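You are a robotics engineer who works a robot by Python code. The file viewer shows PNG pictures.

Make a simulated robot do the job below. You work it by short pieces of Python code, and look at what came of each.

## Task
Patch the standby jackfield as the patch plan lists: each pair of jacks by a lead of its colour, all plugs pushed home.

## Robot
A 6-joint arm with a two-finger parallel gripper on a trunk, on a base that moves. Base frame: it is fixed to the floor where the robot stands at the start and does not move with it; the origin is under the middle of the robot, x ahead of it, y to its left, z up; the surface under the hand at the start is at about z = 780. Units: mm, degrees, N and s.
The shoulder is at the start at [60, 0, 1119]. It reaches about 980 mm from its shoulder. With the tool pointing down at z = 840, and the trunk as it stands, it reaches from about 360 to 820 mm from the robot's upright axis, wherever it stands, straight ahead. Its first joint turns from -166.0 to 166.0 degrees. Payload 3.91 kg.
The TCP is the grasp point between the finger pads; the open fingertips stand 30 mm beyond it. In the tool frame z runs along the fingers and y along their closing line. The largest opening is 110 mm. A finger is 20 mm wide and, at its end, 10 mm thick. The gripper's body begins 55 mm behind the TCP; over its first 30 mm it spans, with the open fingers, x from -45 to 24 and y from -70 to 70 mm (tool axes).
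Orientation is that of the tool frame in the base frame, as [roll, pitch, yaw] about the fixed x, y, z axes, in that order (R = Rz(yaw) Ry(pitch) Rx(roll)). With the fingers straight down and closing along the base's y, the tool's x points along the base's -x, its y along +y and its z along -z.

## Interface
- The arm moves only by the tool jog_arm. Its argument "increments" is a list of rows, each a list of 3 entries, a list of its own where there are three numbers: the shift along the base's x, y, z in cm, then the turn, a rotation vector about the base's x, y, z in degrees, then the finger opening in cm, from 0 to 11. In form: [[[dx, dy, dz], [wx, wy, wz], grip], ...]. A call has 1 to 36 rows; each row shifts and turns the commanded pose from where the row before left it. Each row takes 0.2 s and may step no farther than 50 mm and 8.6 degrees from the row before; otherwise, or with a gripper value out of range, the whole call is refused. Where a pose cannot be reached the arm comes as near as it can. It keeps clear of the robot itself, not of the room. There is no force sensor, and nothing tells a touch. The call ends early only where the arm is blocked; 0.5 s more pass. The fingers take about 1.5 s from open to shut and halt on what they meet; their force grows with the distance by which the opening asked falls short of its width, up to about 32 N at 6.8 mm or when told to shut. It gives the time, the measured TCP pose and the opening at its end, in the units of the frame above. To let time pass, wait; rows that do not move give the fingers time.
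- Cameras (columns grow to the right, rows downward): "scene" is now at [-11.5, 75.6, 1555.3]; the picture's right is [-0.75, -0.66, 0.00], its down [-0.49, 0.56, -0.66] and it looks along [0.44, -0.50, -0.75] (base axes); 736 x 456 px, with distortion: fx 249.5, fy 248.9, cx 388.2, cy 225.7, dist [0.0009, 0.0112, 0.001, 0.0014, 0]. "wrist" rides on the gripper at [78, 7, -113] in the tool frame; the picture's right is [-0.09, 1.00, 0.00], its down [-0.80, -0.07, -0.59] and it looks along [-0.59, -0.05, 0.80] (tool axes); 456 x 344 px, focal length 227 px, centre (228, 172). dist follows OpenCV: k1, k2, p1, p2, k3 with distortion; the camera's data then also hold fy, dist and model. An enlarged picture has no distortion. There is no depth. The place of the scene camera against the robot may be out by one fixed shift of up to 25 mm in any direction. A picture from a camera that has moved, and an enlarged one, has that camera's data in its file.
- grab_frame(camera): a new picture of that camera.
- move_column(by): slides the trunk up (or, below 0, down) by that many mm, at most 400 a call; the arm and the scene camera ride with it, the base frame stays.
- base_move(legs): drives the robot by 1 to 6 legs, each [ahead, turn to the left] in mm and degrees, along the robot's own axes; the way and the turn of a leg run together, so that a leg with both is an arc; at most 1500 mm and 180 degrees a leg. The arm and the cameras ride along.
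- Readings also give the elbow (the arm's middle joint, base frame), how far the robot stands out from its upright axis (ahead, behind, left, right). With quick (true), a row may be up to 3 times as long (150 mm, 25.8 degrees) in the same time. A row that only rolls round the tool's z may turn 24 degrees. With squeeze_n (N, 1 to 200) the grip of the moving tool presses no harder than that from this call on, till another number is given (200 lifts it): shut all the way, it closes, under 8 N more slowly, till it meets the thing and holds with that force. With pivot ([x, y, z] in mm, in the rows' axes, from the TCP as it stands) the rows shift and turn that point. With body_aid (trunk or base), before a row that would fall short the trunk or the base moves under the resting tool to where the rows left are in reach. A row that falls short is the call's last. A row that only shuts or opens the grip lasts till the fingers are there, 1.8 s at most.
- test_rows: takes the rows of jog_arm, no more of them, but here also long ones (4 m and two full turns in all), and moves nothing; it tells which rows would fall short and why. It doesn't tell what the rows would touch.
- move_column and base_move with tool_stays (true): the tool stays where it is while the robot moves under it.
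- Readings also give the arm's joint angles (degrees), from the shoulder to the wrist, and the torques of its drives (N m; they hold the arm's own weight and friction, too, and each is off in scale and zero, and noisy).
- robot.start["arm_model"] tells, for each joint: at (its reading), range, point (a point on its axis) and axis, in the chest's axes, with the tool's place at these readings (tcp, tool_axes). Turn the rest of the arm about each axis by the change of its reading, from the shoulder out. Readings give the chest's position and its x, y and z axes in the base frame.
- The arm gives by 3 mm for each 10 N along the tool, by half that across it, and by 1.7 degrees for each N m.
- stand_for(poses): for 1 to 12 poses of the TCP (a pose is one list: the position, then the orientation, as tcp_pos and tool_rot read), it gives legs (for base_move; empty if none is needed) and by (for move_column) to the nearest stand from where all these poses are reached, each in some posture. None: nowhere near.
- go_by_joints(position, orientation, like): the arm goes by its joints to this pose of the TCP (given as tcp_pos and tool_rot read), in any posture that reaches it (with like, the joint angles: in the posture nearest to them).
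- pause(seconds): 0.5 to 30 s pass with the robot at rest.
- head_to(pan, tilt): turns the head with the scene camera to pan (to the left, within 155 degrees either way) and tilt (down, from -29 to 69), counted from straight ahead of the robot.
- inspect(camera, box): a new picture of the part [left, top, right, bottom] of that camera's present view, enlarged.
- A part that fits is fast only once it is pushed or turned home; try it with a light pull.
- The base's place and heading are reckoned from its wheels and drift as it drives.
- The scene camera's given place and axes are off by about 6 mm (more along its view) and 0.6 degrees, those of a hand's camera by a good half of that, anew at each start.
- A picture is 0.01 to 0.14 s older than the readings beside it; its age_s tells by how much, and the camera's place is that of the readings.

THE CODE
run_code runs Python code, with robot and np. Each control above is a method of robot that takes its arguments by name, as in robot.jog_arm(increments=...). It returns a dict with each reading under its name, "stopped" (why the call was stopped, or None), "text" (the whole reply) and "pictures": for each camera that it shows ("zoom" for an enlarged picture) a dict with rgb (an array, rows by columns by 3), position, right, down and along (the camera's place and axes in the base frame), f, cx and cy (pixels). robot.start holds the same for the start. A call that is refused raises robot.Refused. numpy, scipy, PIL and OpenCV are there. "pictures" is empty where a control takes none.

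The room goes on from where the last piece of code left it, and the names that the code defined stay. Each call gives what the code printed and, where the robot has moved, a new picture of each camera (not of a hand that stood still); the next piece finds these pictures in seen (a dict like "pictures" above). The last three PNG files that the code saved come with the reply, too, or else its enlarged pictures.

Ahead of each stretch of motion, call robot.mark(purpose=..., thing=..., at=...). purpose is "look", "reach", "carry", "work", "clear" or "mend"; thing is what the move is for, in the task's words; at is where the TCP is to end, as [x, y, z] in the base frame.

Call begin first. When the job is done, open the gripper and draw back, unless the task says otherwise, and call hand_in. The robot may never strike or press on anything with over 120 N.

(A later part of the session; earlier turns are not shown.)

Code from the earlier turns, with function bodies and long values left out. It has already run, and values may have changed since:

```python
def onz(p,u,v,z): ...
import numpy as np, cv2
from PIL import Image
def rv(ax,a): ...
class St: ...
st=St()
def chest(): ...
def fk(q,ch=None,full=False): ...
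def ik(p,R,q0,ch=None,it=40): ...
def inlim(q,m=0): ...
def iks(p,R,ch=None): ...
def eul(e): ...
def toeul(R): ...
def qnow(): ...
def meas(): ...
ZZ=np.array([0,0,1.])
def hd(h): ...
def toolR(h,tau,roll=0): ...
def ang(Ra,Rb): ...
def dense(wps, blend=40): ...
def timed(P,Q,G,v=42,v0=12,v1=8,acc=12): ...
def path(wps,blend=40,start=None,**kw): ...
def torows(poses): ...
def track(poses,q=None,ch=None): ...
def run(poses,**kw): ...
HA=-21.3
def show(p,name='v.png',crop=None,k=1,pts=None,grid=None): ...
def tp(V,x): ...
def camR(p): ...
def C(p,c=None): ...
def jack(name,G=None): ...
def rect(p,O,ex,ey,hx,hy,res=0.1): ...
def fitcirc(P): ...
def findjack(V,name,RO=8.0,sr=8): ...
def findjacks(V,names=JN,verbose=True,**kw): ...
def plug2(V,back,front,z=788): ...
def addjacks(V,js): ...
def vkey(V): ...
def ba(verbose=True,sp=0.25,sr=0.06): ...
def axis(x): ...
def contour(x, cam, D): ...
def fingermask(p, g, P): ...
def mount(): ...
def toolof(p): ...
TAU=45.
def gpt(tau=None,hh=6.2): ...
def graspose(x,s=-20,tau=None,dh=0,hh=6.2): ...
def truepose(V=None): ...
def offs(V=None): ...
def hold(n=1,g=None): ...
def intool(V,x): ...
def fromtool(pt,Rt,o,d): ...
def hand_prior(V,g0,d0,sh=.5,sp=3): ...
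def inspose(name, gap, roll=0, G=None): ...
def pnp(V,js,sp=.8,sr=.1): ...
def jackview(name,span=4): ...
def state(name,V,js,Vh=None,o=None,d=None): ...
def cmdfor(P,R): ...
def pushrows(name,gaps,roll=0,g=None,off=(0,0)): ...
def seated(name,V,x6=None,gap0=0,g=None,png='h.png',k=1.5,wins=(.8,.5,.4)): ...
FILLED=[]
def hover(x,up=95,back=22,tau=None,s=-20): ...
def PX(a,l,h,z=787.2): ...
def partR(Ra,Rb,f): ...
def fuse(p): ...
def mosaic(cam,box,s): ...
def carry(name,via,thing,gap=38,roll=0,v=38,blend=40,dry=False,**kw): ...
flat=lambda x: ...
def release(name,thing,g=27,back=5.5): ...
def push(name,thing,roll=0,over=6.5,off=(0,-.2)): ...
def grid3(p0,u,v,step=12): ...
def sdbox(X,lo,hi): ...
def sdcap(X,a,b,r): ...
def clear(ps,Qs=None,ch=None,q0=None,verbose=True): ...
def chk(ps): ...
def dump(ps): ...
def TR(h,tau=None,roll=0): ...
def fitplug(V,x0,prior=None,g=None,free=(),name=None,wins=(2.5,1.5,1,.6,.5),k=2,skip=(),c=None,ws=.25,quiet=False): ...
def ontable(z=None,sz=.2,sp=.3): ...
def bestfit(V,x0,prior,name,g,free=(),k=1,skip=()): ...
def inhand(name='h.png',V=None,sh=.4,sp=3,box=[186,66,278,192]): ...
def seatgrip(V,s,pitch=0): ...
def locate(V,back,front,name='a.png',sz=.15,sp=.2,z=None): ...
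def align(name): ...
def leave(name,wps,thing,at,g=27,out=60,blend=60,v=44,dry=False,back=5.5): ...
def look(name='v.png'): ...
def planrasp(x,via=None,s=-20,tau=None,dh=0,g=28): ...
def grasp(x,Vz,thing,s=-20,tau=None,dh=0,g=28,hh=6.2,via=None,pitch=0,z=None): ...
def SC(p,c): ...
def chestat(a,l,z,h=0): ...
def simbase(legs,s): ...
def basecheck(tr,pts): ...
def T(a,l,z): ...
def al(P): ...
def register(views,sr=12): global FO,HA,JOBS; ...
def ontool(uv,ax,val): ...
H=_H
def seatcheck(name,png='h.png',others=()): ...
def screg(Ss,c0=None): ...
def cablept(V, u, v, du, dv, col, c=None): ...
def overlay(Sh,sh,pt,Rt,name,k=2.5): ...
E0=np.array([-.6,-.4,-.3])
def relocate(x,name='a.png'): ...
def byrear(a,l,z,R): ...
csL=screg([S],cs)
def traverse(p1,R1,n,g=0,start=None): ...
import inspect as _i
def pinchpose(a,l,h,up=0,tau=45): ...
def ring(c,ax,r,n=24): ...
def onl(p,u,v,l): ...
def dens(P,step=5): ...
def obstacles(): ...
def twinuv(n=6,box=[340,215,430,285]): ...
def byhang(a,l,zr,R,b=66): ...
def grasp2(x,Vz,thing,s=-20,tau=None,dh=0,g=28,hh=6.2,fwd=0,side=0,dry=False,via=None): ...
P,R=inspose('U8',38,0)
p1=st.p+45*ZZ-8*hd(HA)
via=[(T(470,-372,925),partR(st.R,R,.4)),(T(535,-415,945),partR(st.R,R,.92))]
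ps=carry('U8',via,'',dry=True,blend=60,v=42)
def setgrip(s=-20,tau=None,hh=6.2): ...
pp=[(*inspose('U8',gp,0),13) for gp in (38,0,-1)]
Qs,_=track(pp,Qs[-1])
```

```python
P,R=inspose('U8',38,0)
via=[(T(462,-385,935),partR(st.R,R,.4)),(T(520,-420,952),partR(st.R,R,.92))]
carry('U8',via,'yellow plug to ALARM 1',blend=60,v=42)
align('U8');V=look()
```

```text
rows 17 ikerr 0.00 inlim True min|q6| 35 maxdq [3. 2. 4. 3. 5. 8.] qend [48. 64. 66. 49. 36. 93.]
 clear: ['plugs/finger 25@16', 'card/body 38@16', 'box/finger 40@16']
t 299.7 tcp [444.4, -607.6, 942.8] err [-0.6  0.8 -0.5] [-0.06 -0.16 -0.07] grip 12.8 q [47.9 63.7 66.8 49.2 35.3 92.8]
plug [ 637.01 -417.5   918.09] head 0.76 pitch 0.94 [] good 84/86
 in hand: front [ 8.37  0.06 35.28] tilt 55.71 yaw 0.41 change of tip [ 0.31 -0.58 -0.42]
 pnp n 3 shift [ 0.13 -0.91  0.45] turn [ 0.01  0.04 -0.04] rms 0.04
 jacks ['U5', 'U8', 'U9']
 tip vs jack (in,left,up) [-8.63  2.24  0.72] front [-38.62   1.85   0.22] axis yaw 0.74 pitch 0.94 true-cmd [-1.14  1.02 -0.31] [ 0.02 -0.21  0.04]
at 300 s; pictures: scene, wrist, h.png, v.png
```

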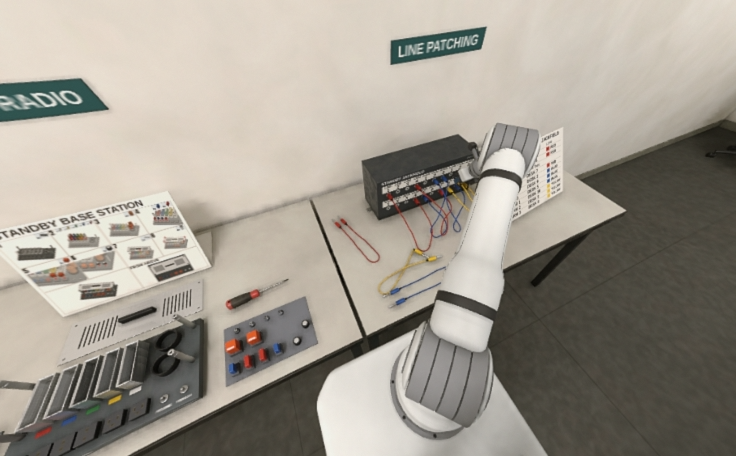

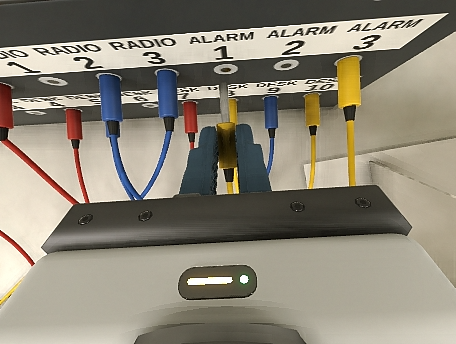

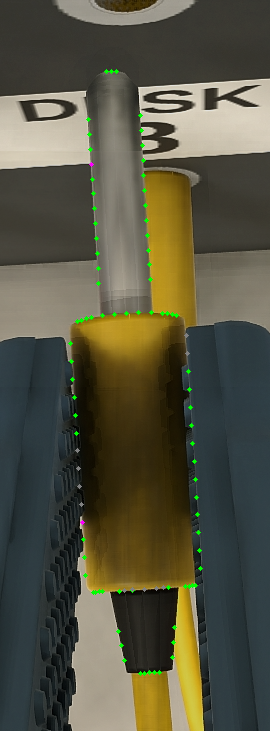

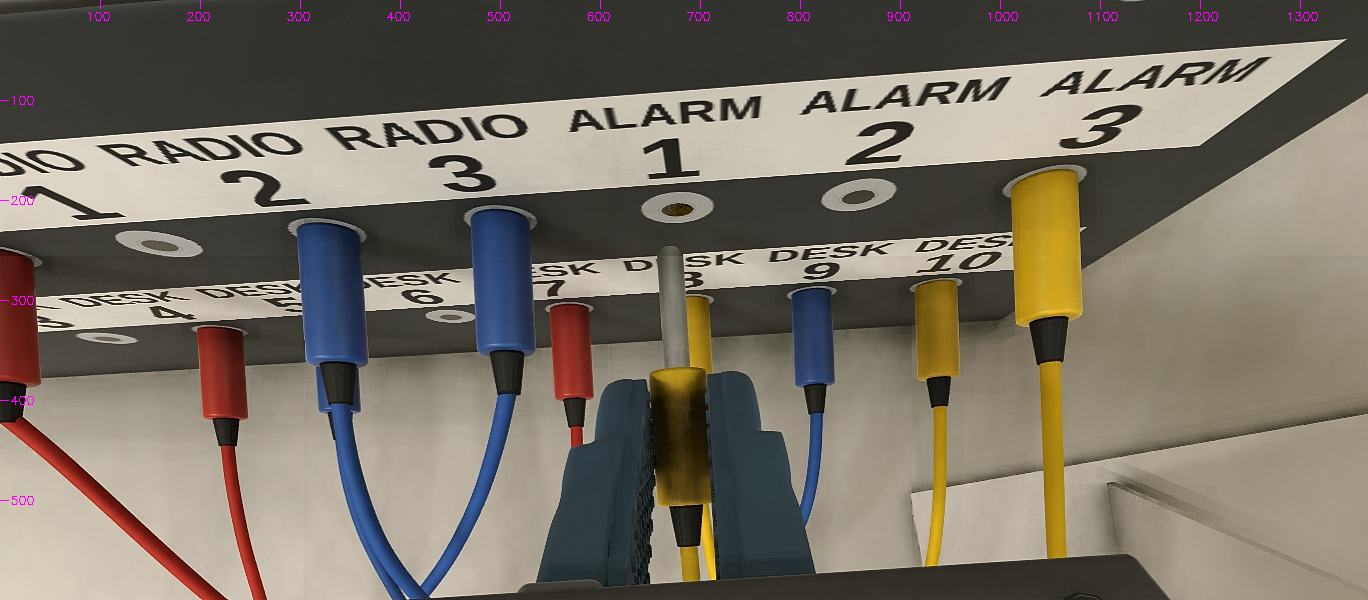

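```python
V=push('U8','push yellow plug into ALARM 1',over=8.5)
show(V,'v.png',k=0.6,grid=200)
S=mosaic('scene',[325,195,465,320],6);Sc=SC(S,csL);show(S,'s.png',k=1.4,grid=50)
```

```text
t 302.5 tcp [480.7, -623.3, 944.3] err [-8.3  3.1  1. ] [0.56 0.52 0.2 ] grip 12.8 q [ 45.2  68.9  54.9  39.5  39.  106.3]
 pnp n 0 shift [0. 0. 0.] turn [0. 0. 0.] rms 0.00
plug [ 676.17 -419.78  918.25] head 0.44 pitch 0.23 [] good 56/59
  U8 GAP -0.40 by hand -0.46 ['U5', 'U9'] true-cmd [-8.76  1.21  0.11] torques [-8.42, -31.74, 0.21, -14.27, 2.2, -1.96, -0.07]
at 303 s; pictures: scene, wrist, h.png, v.png, s.png
```

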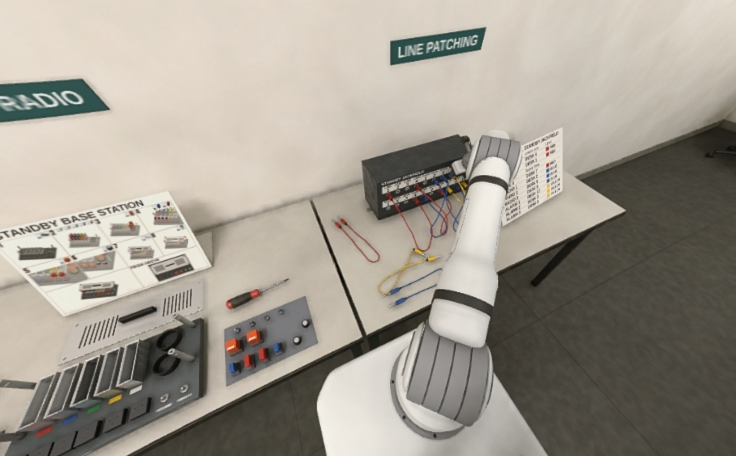

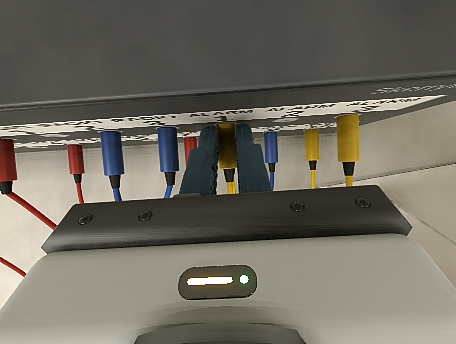

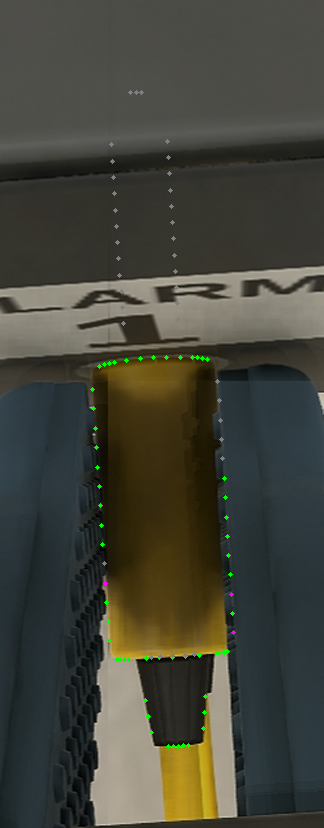

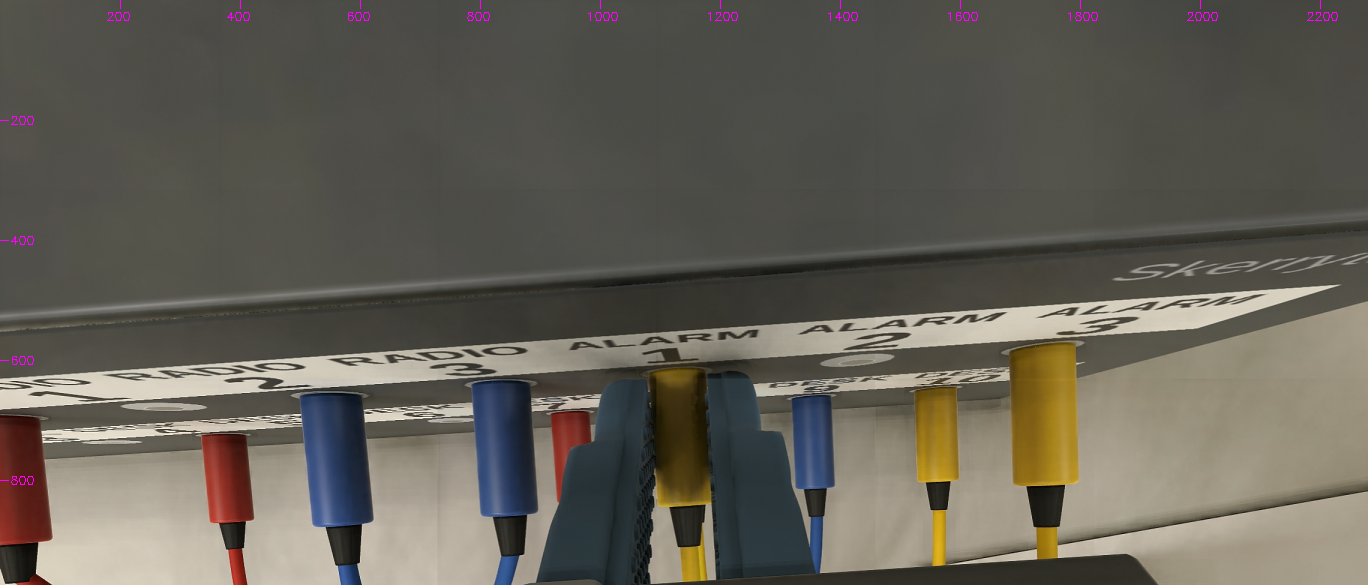

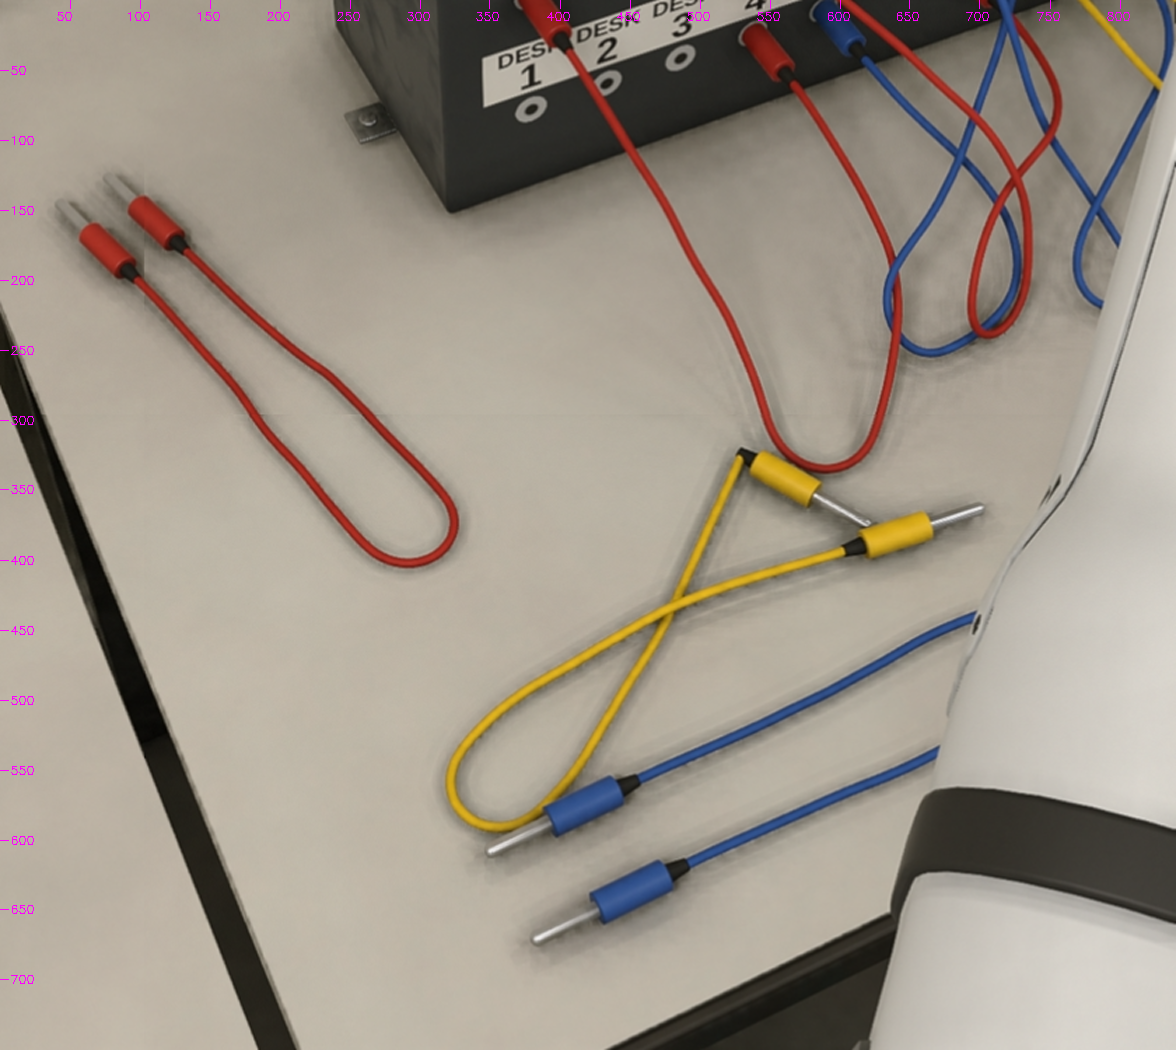

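```python
for n in ('U6','U7','U10'): seated(n,V,None,gap0=-.5,png=None)
FILLED.append('U8')
def fromscene(b,f,t=None):
    b_=onz(Sc,*b,787.3);f_=onz(Sc,*f,787.3);t_=f_ if t is None else onz(Sc,*t,787.3);d_=t_-b_;h_=np.degrees(np.arctan2(d_[1],d_[0]))-HA
    print(np.round(al(f_),1),round(h_,1));return PX(*al(f_)[:2],h_)
xA=fromscene((540,330),(581,353),(620,375));xB=fromscene((618,389),(664,374),(700,364))
xb1=fromscene((441,562),(394,586),(349,609));xb2=fromscene((477,623),(427,648),(382,672))
xr1=fromscene((123,171),(97,147),(77,127));xr2=fromscene((87,190),(62,165),(43,146))
for uv in [(482,430),(322,560),(355,592),(592,335),(562,322)]:print(uv,np.round(al(onz(Sc,*uv,783))))
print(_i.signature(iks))
for nm,xx in (('A',xA),('B',xB)):
  for tau in (45,40,35):
    P,R=graspose(xx,-20,tau);print(nm,tau,[np.round(q) for q in iks(P,R)])
```

```text
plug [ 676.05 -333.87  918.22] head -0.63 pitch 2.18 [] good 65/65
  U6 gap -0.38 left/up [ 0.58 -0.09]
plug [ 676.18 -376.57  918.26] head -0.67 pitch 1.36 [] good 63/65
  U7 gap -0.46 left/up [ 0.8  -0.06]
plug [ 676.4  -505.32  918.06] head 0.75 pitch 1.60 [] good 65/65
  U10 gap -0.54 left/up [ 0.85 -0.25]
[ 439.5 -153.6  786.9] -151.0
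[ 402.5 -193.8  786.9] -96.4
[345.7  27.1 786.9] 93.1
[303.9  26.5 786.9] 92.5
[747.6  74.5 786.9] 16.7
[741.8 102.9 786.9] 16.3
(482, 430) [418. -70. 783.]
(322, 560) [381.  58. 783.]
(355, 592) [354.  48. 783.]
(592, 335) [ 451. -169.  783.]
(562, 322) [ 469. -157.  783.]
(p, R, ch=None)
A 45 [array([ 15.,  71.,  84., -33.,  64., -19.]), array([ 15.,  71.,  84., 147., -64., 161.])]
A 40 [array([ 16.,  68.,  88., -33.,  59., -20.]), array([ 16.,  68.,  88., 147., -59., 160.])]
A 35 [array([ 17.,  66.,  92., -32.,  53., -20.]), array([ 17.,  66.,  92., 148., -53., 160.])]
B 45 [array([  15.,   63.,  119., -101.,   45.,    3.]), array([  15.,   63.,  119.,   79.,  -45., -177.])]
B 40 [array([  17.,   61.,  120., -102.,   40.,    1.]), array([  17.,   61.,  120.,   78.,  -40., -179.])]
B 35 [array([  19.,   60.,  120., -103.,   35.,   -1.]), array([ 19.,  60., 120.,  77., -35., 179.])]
at 303 s; pictures: none, as the robot has not moved
```

```python
xB[3]=HA+263.6
Ph,Rh=hover(xB,up=72,back=20)
wps=[(T(535,-365,990),TR(40,38),26),(T(465,-275,965),TR(110,42),26),(T(420,-205,925),TR(190,43),26),(Ph,Rh,26)]
ps=leave('U8',wps,'',Ph,g=25,back=8,out=50,dry=True,blend=70,v=49)
```

```text
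rows 38 ikerr 0.00 inlim True min|q6| 38 maxdq [2. 3. 4. 9. 5. 9.] qend [ 12.  52. 125. -93.  45.  -4.]
 clear: ['plugs/finger -8@0', 'box/finger 1@1', 'box/body 37@0', 'card/body 37@3']
 clear: ['plugs/finger 17@0', 'box/finger 19@0', 'card/body 37@0']
0 [ 651. -421.  943.] [ 536. -422. 1113.] [ 45.  69.  56.  41.  38. 105.]
1 [ 651. -421.  943.] [ 536. -422. 1113.] [ 45.  69.  56.  41.  38. 105.]
2 [ 645. -422.  951.] [ 530. -422. 1121.] [ 46.  67.  58.  41.  38. 104.]
3 [ 632. -421.  969.] [ 517. -423. 1138.] [ 46.  64.  61.  42.  38. 103.]
4 [ 613. -413.  980.] [ 497. -427. 1149.] [48. 61. 65. 45. 41. 94.]
5 [ 592. -402.  986.] [ 477. -432. 1153.] [49. 60. 68. 47. 46. 85.]
6 [ 574. -390.  987.] [ 462. -437. 1153.] [51. 59. 70. 47. 51. 76.]
7 [ 556. -378.  989.] [ 450. -442. 1152.] [52. 58. 71. 46. 56. 69.]
8 [ 540. -367.  989.] [ 443. -446. 1151.] [52. 58. 71. 44. 61. 62.]
9 [ 528. -356.  987.] [ 443. -450. 1148.] [53. 59. 70. 42. 66. 57.]
10 [ 519. -345.  984.] [ 448. -452. 1144.] [52. 60. 69. 39. 71. 52.]
11 [ 511. -334.  982.] [ 455. -452. 1140.] [52. 61. 67. 36. 75. 47.]
12 [ 503. -324.  979.] [ 464. -449. 1136.] [51. 62. 66. 33. 79. 43.]
13 [ 495. -313.  976.] [ 474. -444. 1132.] [50. 63. 65. 29. 83. 37.]
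14 [ 486. -302.  973.] [ 485. -437. 1128.] [49. 63. 65. 26. 85. 32.]
15 [ 478. -292.  970.] [ 495. -426. 1124.] [48. 63. 65. 22. 88. 27.]
16 [ 470. -282.  967.] [ 507. -413. 1120.] [46. 64. 66. 18. 89. 22.]
17 [ 464. -273.  963.] [ 519. -398. 1115.] [45. 64. 66. 14. 90. 16.]
18 [ 458. -265.  959.] [ 531. -382. 1111.] [43. 64. 67. 10. 91. 11.]
19 [ 454. -257.  955.] [ 543. -363. 1107.] [41. 63. 68.  5. 90.  6.]
20 [ 449. -250.  951.] [ 552. -342. 1102.] [39. 63. 70.  1. 89.  2.]
21 [ 444. -243.  947.] [ 560. -319. 1098.] [37. 62. 72. -3. 88. -3.]
22 [ 440. -236.  943.] [ 566. -294. 1094.] [35. 62. 75. -7. 86. -7.]
23 [ 435. -228.  938.] [ 568. -268. 1089.] [ 33.  61.  78. -12.  83. -11.]
24 [ 430. -221.  934.] [ 568. -242. 1085.] [ 31.  59.  82. -16.  79. -14.]
25 [ 426. -214.  930.] [ 565. -214. 1080.] [ 29.  58.  86. -20.  76. -17.]
26 [ 422. -207.  926.] [ 560. -187. 1076.] [ 27.  57.  90. -25.  72. -20.]
27 [ 419. -199.  921.] [ 554. -160. 1071.] [ 25.  56.  94. -30.  68. -21.]
28 [ 418. -192.  916.] [ 545. -133. 1065.] [ 23.  55.  97. -35.  64. -22.]
29 [ 416. -185.  911.] [ 535. -107. 1060.] [ 21.  54. 101. -40.  60. -22.]
30 [ 415. -177.  906.] [ 521.  -83. 1054.] [ 19.  54. 105. -47.  57. -22.]
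31 [ 414. -170.  902.] [ 506.  -61. 1049.] [ 17.  53. 109. -54.  53. -20.]
32 [ 413. -163.  897.] [ 488.  -41. 1043.] [ 15.  53. 113. -61.  50. -18.]
33 [ 411. -156.  892.] [ 469.  -24. 1038.] [ 14.  52. 117. -70.  47. -14.]
34 [ 410. -149.  887.] [ 451.  -10. 1033.] [ 13.  52. 120. -79.  46. -10.]
35 [ 409. -144.  884.] [ 437.   -2. 1029.] [ 12.  52. 123. -86.  45.  -7.]
36 [ 409. -141.  882.] [ 428.    2. 1027.] [ 12.  52. 124. -91.  45.  -5.]
37 [ 408. -140.  881.] [ 425.    4. 1026.] [ 12.  52. 125. -93.  45.  -4.]
at 303 s; pictures: none, as the robot has not moved
```

```python
robot.mark(purpose='clear',thing='plug in ALARM 1',at=list(ps[3][0]))
r=run(ps[:2])
robot.mark(purpose='reach',thing='first plug of the last yellow lead',at=list(graspose(xB)[0]))
r=run(ps[2:])
V=look()
```

```text
t 303.5 tcp [481.3, -624.6, 942.8] err [-0.2 -1.  -0.5] [-0.03  0.1   0.02] grip 24.4 q [ 45.3  68.3  56.3  41.2  37.8 104.4]
t 311.2 tcp [354.5, -275.6, 880.8] err [ 1.1 -0.4 -0.9] [ 0.15 -0.15 -0.12] grip 25.8 q [ 11.7  52.1 125.3 -93.3  44.5  -3.4]
at 311 s; pictures: scene, wrist, v.png
```

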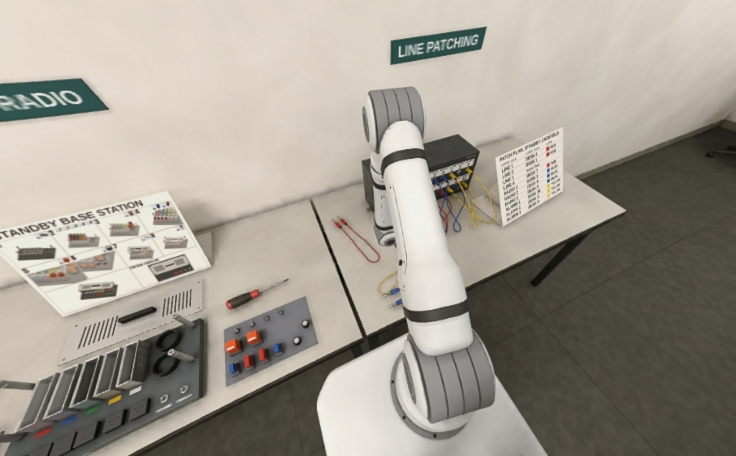

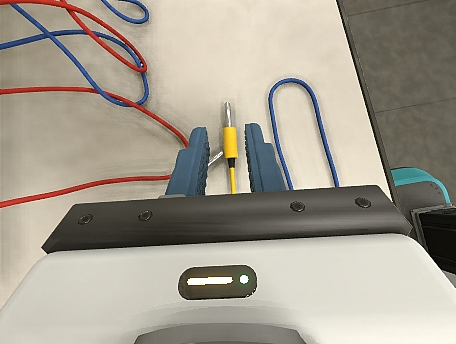

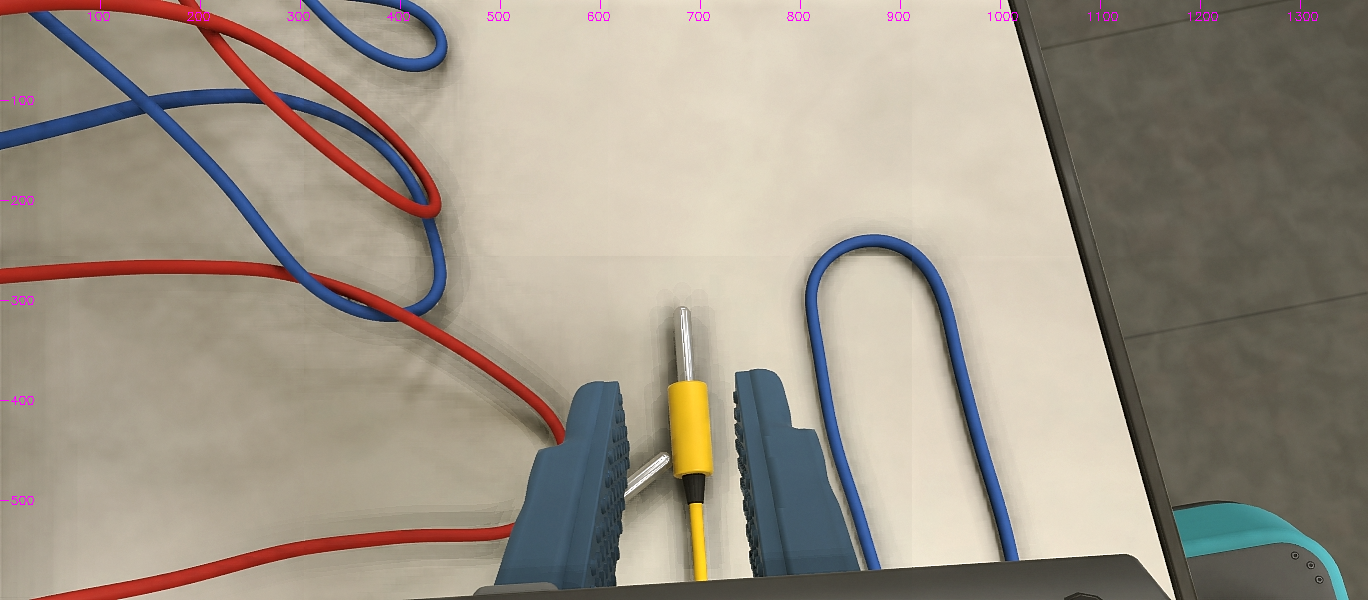

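```python
x,Vz=locate(V,(693,472),(688,382))
p=C(V)
for uv in [(667,457),(630,493)]:
    X=onz(p,*uv,787.3)-x[:3];print(uv,'s %.1f left %.1f'%(X@hd(x[3]),X@hd(x[3]+90)))
grasp2(x,Vz,'first plug of the last yellow lead',s=-19,tau=45,g=23,fwd=8)
V=look()
```

```text
plug [ 403.29 -192.18  786.85] head -96.02 pitch 0.14 [] good 87/92
(667, 457) s -24.9 left 8.7
(630, 493) s -36.6 left 22.4
rows 8 ikerr 0.00 inlim True min|q6| 45 maxdq [1. 3. 2. 3. 0. 2.] qend [  14.   63.  119. -101.   46.    3.]
 clear: ['table/body 36@7']
t 313.9 tcp [346.1, -292.4, 809.6] err [ 1.3 -0.1 -0.3] [ 0.02 -0.15 -0.  ] grip 12.7 q [  14.3   63.3  119.2 -101.1   45.7    3.4]
plug [ 403.09 -191.53  786.69] head -96.05 pitch 0.07 [29.06] good 82/85
 in hand [ 7.46 -0.05 39.19] [0.7  0.   0.71] grip point [-5.92 -0.06 25.7 ] plug z 787.1 ls 29.06
at 314 s; pictures: scene, wrist, a.png, h.png, v.png
```

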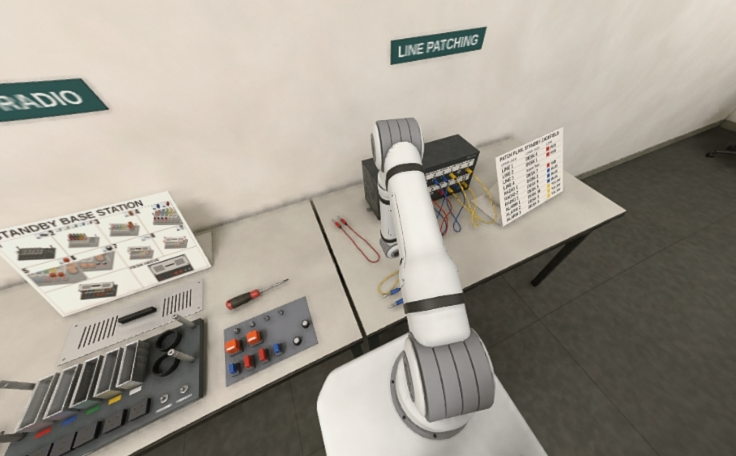

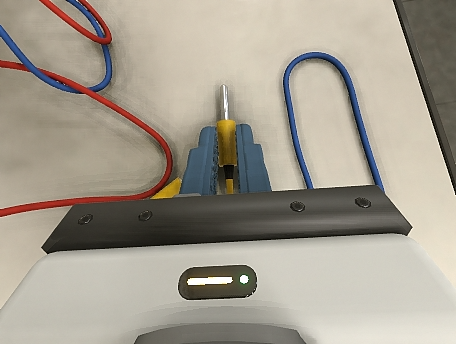

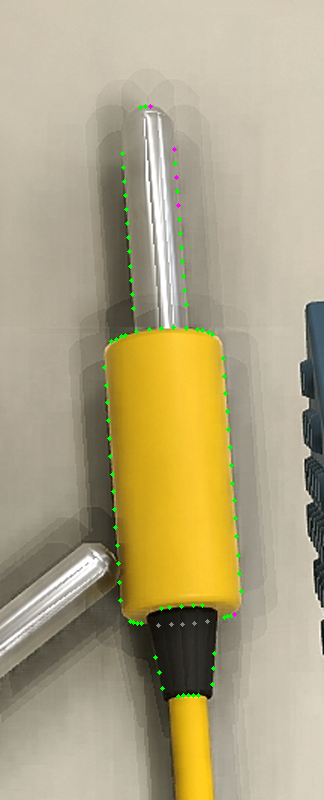

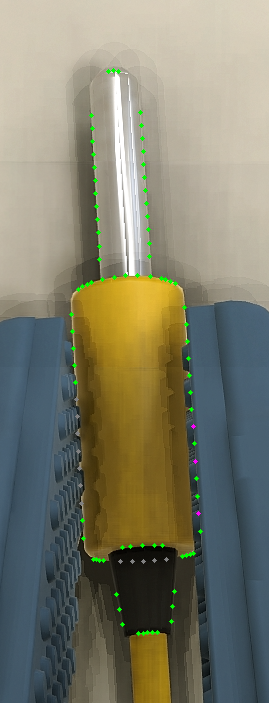

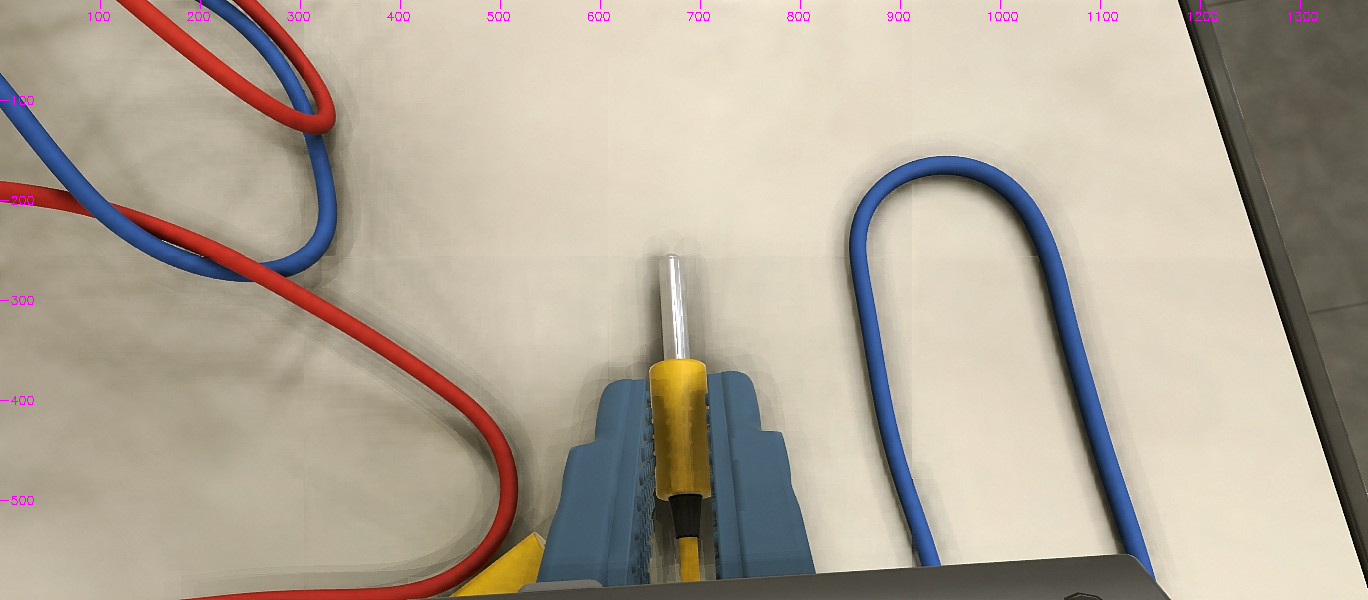

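```python
rear=st.p+st.R@(H.o-42*H.d);d0=st.R@H.d*[1,1,0];d0/=np.linalg.norm(d0);h0=al(rear-66*d0);h0[2]=rear[2];print(h0)
hd0=(np.degrees(np.arctan2(d0[1],d0[0]))-HA)%360;print(hd0)
def sstep(t): t=np.clip(t,0,1);return t*t*(3-2*t)
def ramp(n,a,b,k0=0,k1=None):
    k1=n if k1 is None else k1;k=np.arange(n)+.5;w=np.clip(np.minimum((k-k0)/a,(k1-k)/b),0,1);return np.cumsum(w)/w.sum()
n=32
fh=ramp(n,3,4,1,31);fz=ramp(n,2,14);fl=ramp(n,6,8,2,26)
Rbase=st.R.copy();ps=[]
for k in range(n):
    R=rv(ZZ,np.radians((50-hd0)*fh[k]))@Rbase
    ps.append((byhang(h0[0]+(424-h0[0])*fl[k],h0[1]+(62-h0[1])*fl[k],h0[2]+(1292-h0[2])*fz[k],R),R,0))
chk(ps);dump(ps);rows=np.array([[np.linalg.norm(r_[0])*10,np.linalg.norm(r_[1])] for r_ in torows(ps)]);print(rows.max(0))
```

```text
[414.33 -84.58 787.61]
263.98883685095245
rows 32 ikerr 0.00 inlim True min|q6| 45 maxdq [ 0.  3.  1. 11.  5.  6.] qend [ 13.  -6. 121.  52.  54.  89.]
 clear: ['table/body 42@0']
0 [ 406. -159.  815.] [422. -14. 959.] [  14.   63.  120. -101.   46.    3.]
1 [ 405. -159.  831.] [424. -14. 975.] [ 14.  60. 121. -98.  45.   1.]
2 [ 400. -157.  852.] [429. -15. 996.] [ 14.  57. 122. -92.  45.  -2.]
3 [ 391. -153.  873.] [ 437.  -15. 1017.] [ 14.  54. 122. -82.  46.  -6.]
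4 [ 382. -145.  894.] [ 446.  -15. 1038.] [ 14.  51. 122. -71.  47. -10.]
5 [ 373. -135.  915.] [ 455.  -15. 1059.] [ 13.  48. 121. -61.  50. -13.]
6 [ 365. -122.  936.] [ 463.  -15. 1080.] [ 13.  46. 121. -51.  53. -15.]
7 [ 358. -106.  957.] [ 471.  -14. 1101.] [ 13.  43. 120. -43.  57. -16.]
8 [353. -89. 978.] [ 477.  -13. 1122.] [ 13.  41. 120. -35.  61. -16.]
9 [348. -71. 999.] [ 482.  -14. 1143.] [ 12.  38. 119. -28.  65. -15.]
10 [ 346.  -53. 1020.] [ 486.  -14. 1164.] [ 12.  36. 119. -21.  69. -13.]
11 [ 344.  -34. 1041.] [ 489.  -16. 1185.] [ 13.  33. 118. -15.  72. -10.]
12 [ 344.  -15. 1062.] [ 490.  -17. 1206.] [ 13.  31. 118.  -9.  76.  -7.]
13 [ 345.    5. 1083.] [ 489.  -18. 1227.] [ 13.  28. 118.  -3.  79.  -3.]
14 [ 348.   23. 1104.] [ 488.  -19. 1248.] [ 13.  26. 117.   3.  82.   2.]
15 [ 353.   42. 1125.] [ 485.  -20. 1269.] [ 13.  23. 117.   8.  84.   7.]
16 [ 358.   60. 1146.] [ 480.  -20. 1290.] [ 13.  21. 117.  14.  86.  13.]
17 [ 365.   77. 1167.] [ 475.  -19. 1311.] [ 13.  18. 117.  19.  87.  19.]
18 [ 373.   92. 1187.] [ 468.  -18. 1331.] [ 13.  16. 117.  24.  87.  25.]
19 [ 382.  106. 1206.] [ 461.  -17. 1350.] [ 14.  13. 117.  29.  87.  31.]
20 [ 392.  117. 1223.] [ 452.  -16. 1367.] [ 14.  11. 117.  34.  85.  38.]
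21 [ 402.  125. 1239.] [ 443.  -15. 1383.] [ 14.   8. 118.  38.  83.  44.]
22 [ 413.  131. 1253.] [ 434.  -13. 1397.] [ 14.   6. 118.  42.  80.  51.]
23 [ 423.  135. 1266.] [ 424.  -11. 1410.] [ 14.   4. 119.  45.  77.  57.]
24 [ 434.  136. 1277.] [ 414.   -9. 1421.] [ 14.   2. 119.  48.  73.  63.]
25 [ 444.  134. 1287.] [ 404.   -6. 1431.] [ 14.  -0. 120.  50.  69.  69.]
26 [ 454.  131. 1295.] [ 395.   -3. 1439.] [ 14.  -2. 120.  51.  64.  75.]
27 [ 462.  126. 1302.] [ 387.    1. 1446.] [ 13.  -4. 121.  52.  60.  80.]
28 [ 468.  123. 1307.] [ 382.    5. 1451.] [ 13.  -5. 121.  52.  56.  85.]
29 [ 471.  120. 1311.] [ 379.    7. 1455.] [ 13.  -6. 121.  52.  54.  88.]
30 [ 472.  119. 1313.] [ 378.    8. 1457.] [ 13.  -6. 121.  52.  54.  89.]
31 [ 472.  119. 1314.] [ 378.    8. 1458.] [ 13.  -6. 121.  52.  54.  89.]
[28.46  8.08]
at 314 s; pictures: none, as the robot has not moved
```

```python
robot.mark(purpose='carry',thing='yellow plug to DESK 3, lifting its twin clear of the red loop',at=list(inspose('D3',38,0)[0]))
r=run(ps)
S=mosaic('scene',[270,100,480,330],3);Sc=SC(S,csL);show(S,'s.png',k=1.6,grid=100)
```

```text
t 320.8 tcp [503.1, -54.1, 1315.0] err [-0.7  0.4  0.7] [ 0.07  0.13 -0.01] grip 12.8 q [ 12.7  -5.9 120.7  51.4  54.1  89.1]
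at 321 s; pictures: scene, wrist, s.png
```

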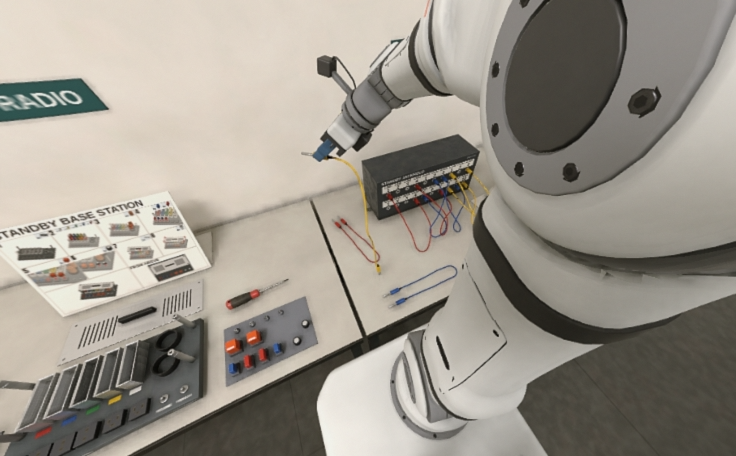

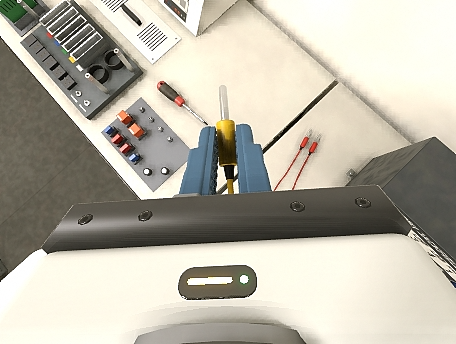

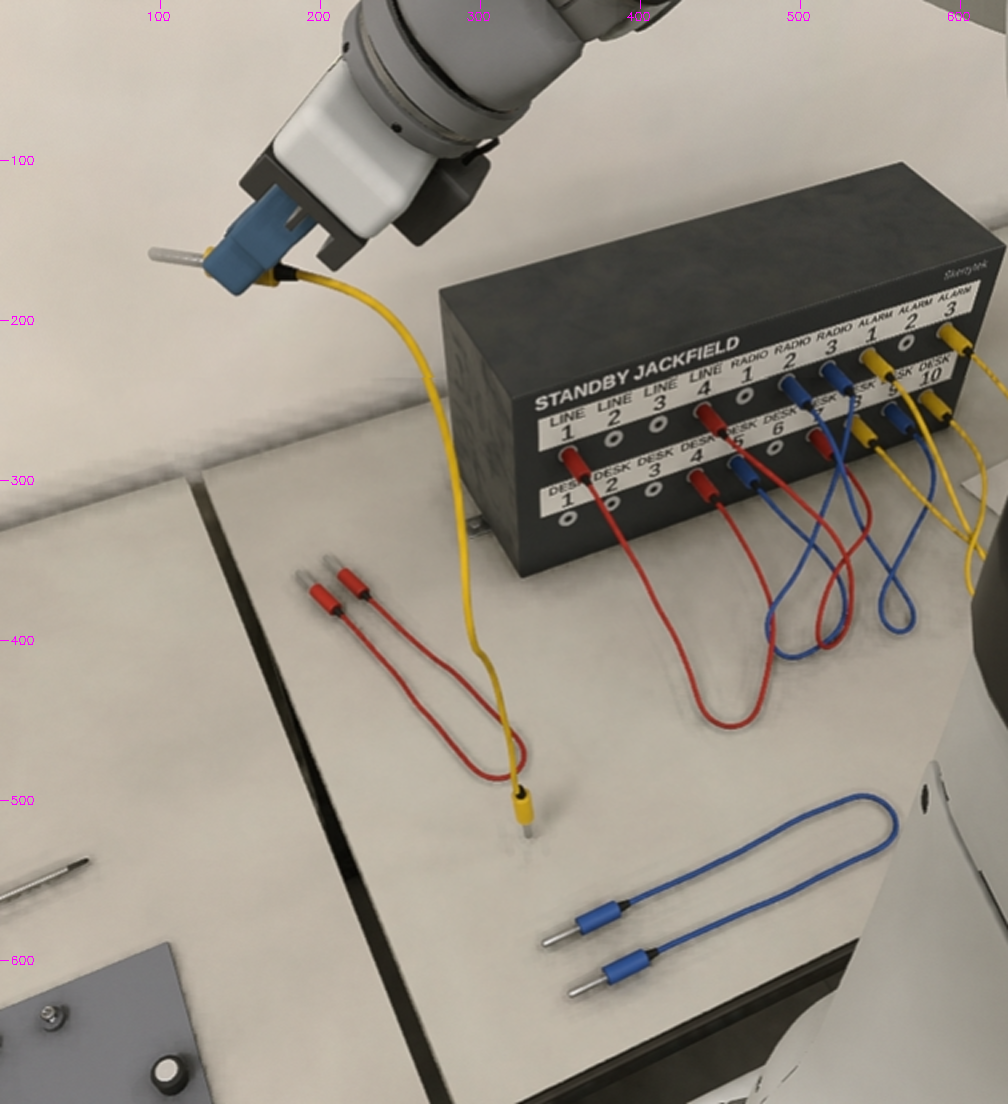

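```python
Zs=twinuv(6,box=[325,230,415,300])
Image.fromarray(np.vstack([np.hstack([z['rgb'][:,170:570] for z in Zs[i:i+3]]) for i in (0,3)])).save('a.png')
```

```text
at 325 s; pictures: a.png
```

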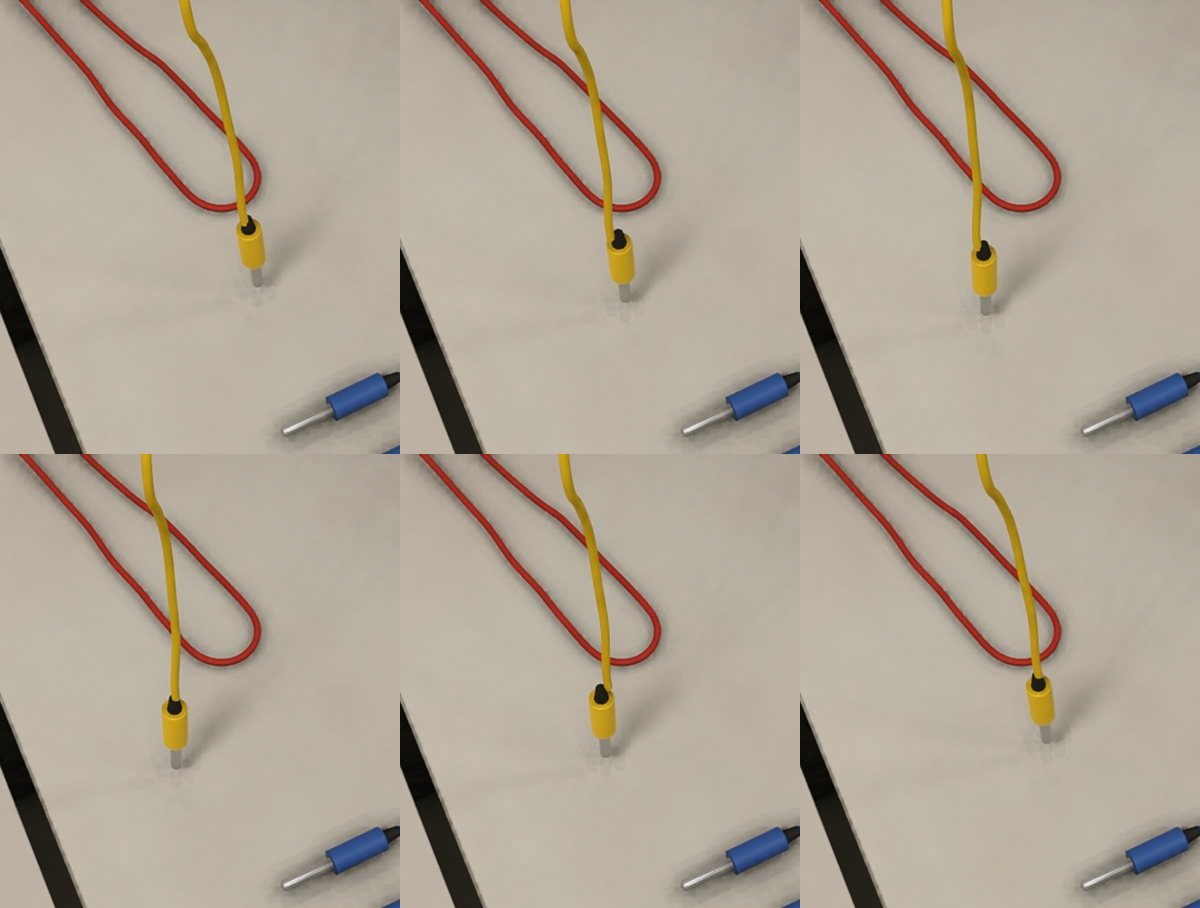

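```python
Ra=st.R.copy();P,R=inspose('D3',38,0);Pc=P-E0
def lay(h,d,f): Rk=partR(Ra,R,f);return (byhang(424,62-h,1292-d,Rk),Rk,0)
wps=[lay(55,30,.2),lay(110,60,.4),lay(180,130,.7),lay(245,200,.92),(T(530,-203,960),R),(Pc-32*hd(HA)+6*ZZ,R),(Pc,R)]
ps=path(wps,blend=50,v=34,v0=8,v1=6,acc=6);chk(ps);dump(ps)
```

```text
rows 24 ikerr 0.00 inlim True min|q6| 30 maxdq [3. 5. 3. 8. 3. 8.] qend [ 34.  60. 103. 130.  32.  19.]
 clear: ['plugs/finger 27@23', 'box/finger 43@23']
0 [ 473.  112. 1311.] [ 377.    3. 1455.] [ 14.  -6. 121.  52.  53.  88.]
1 [ 475.  100. 1305.] [ 375.   -6. 1449.] [ 15.  -5. 122.  53.  53.  88.]
2 [ 477.   83. 1297.] [ 373.  -19. 1441.] [ 17.  -5. 122.  53.  51.  87.]
3 [ 480.   60. 1286.] [ 370.  -35. 1431.] [ 20.  -4. 123.  55.  50.  86.]
4 [ 484.   32. 1273.] [ 367.  -54. 1418.] [ 23.  -2. 124.  56.  48.  84.]
5 [ 487.    3. 1258.] [ 364.  -74. 1403.] [ 26.  -0. 125.  58.  45.  82.]
6 [ 490.  -25. 1241.] [ 361.  -92. 1385.] [ 29.   2. 125.  61.  43.  80.]
7 [ 492.  -51. 1222.] [ 358. -108. 1366.] [ 31.   4. 126.  65.  40.  77.]
8 [ 494.  -77. 1201.] [ 357. -124. 1345.] [ 33.   7. 126.  69.  37.  73.]
9 [ 496. -102. 1180.] [ 355. -139. 1324.] [ 35.  10. 126.  74.  35.  69.]
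10 [ 497. -127. 1159.] [ 354. -155. 1303.] [ 37.  13. 126.  79.  33.  64.]
11 [ 498. -151. 1136.] [ 354. -171. 1281.] [ 39.  17. 126.  85.  32.  59.]
12 [ 501. -170. 1110.] [ 356. -183. 1254.] [ 40.  21. 125.  92.  31.  52.]
13 [ 506. -183. 1080.] [ 361. -191. 1224.] [ 40.  25. 124. 100.  30.  45.]
14 [ 512. -189. 1048.] [ 367. -195. 1192.] [ 40.  30. 123. 107.  31.  37.]
15 [ 519. -194. 1016.] [ 373. -198. 1160.] [ 40.  35. 122. 114.  31.  30.]
16 [ 526. -199.  984.] [ 380. -201. 1129.] [ 40.  40. 120. 119.  32.  25.]
17 [ 536. -202.  953.] [ 390. -203. 1097.] [ 39.  44. 118. 124.  33.  21.]
18 [ 548. -204.  922.] [ 402. -204. 1067.] [ 38.  49. 115. 127.  34.  18.]
19 [ 562. -205.  897.] [ 416. -205. 1041.] [ 37.  53. 111. 129.  34.  17.]
20 [ 575. -205.  878.] [ 430. -205. 1023.] [ 36.  56. 108. 130.  34.  17.]
21 [ 588. -205.  866.] [ 442. -206. 1011.] [ 36.  58. 106. 130.  33.  17.]
22 [ 599. -205.  864.] [ 454. -206. 1008.] [ 35.  59. 104. 130.  33.  18.]
23 [ 605. -205.  863.] [ 459. -206. 1007.] [ 34.  60. 103. 130.  32.  19.]
at 325 s; pictures: none, as the robot has not moved
```

```python
robot.mark(purpose='carry',thing='yellow plug to DESK 3, laying its twin on the free lane',at=list(P))
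r=run(ps)
align('D3');V=look()
S=mosaic('scene',[315,175,475,325],4);Sc=SC(S,csL);show(S,'s.png',k=1.6,grid=50)
```

```text
t 329.7 tcp [514.9, -402.9, 863.2] err [ 0.5  2.2 -0.3] [-0.02  0.15  0.02] grip 12.8 q [ 34.4  59.5 103.  130.1  32.   18.9]
plug [ 637.97 -202.22  840.44] head 1.10 pitch 0.95 [] good 72/79
 in hand: front [ 7.49 -0.43 39.3 ] tilt 45.83 yaw -0.97 change of tip [ 0.43 -0.92 -0.29]
 pnp n 4 shift [-0.61 -1.88  0.43] turn [-0.01 -0.05 -0.02] rms 0.14
 jacks ['D1', 'D2', 'D3', 'D6']
 tip vs jack (in,left,up) [-8.19  2.33  0.93] front [-38.18   1.77   0.44] axis yaw 1.07 pitch 0.94 true-cmd [-0.66  0.8   0.26] [-0.09  0.12  0.05]
at 330 s; pictures: scene, wrist, h.png, v.png, s.png
```

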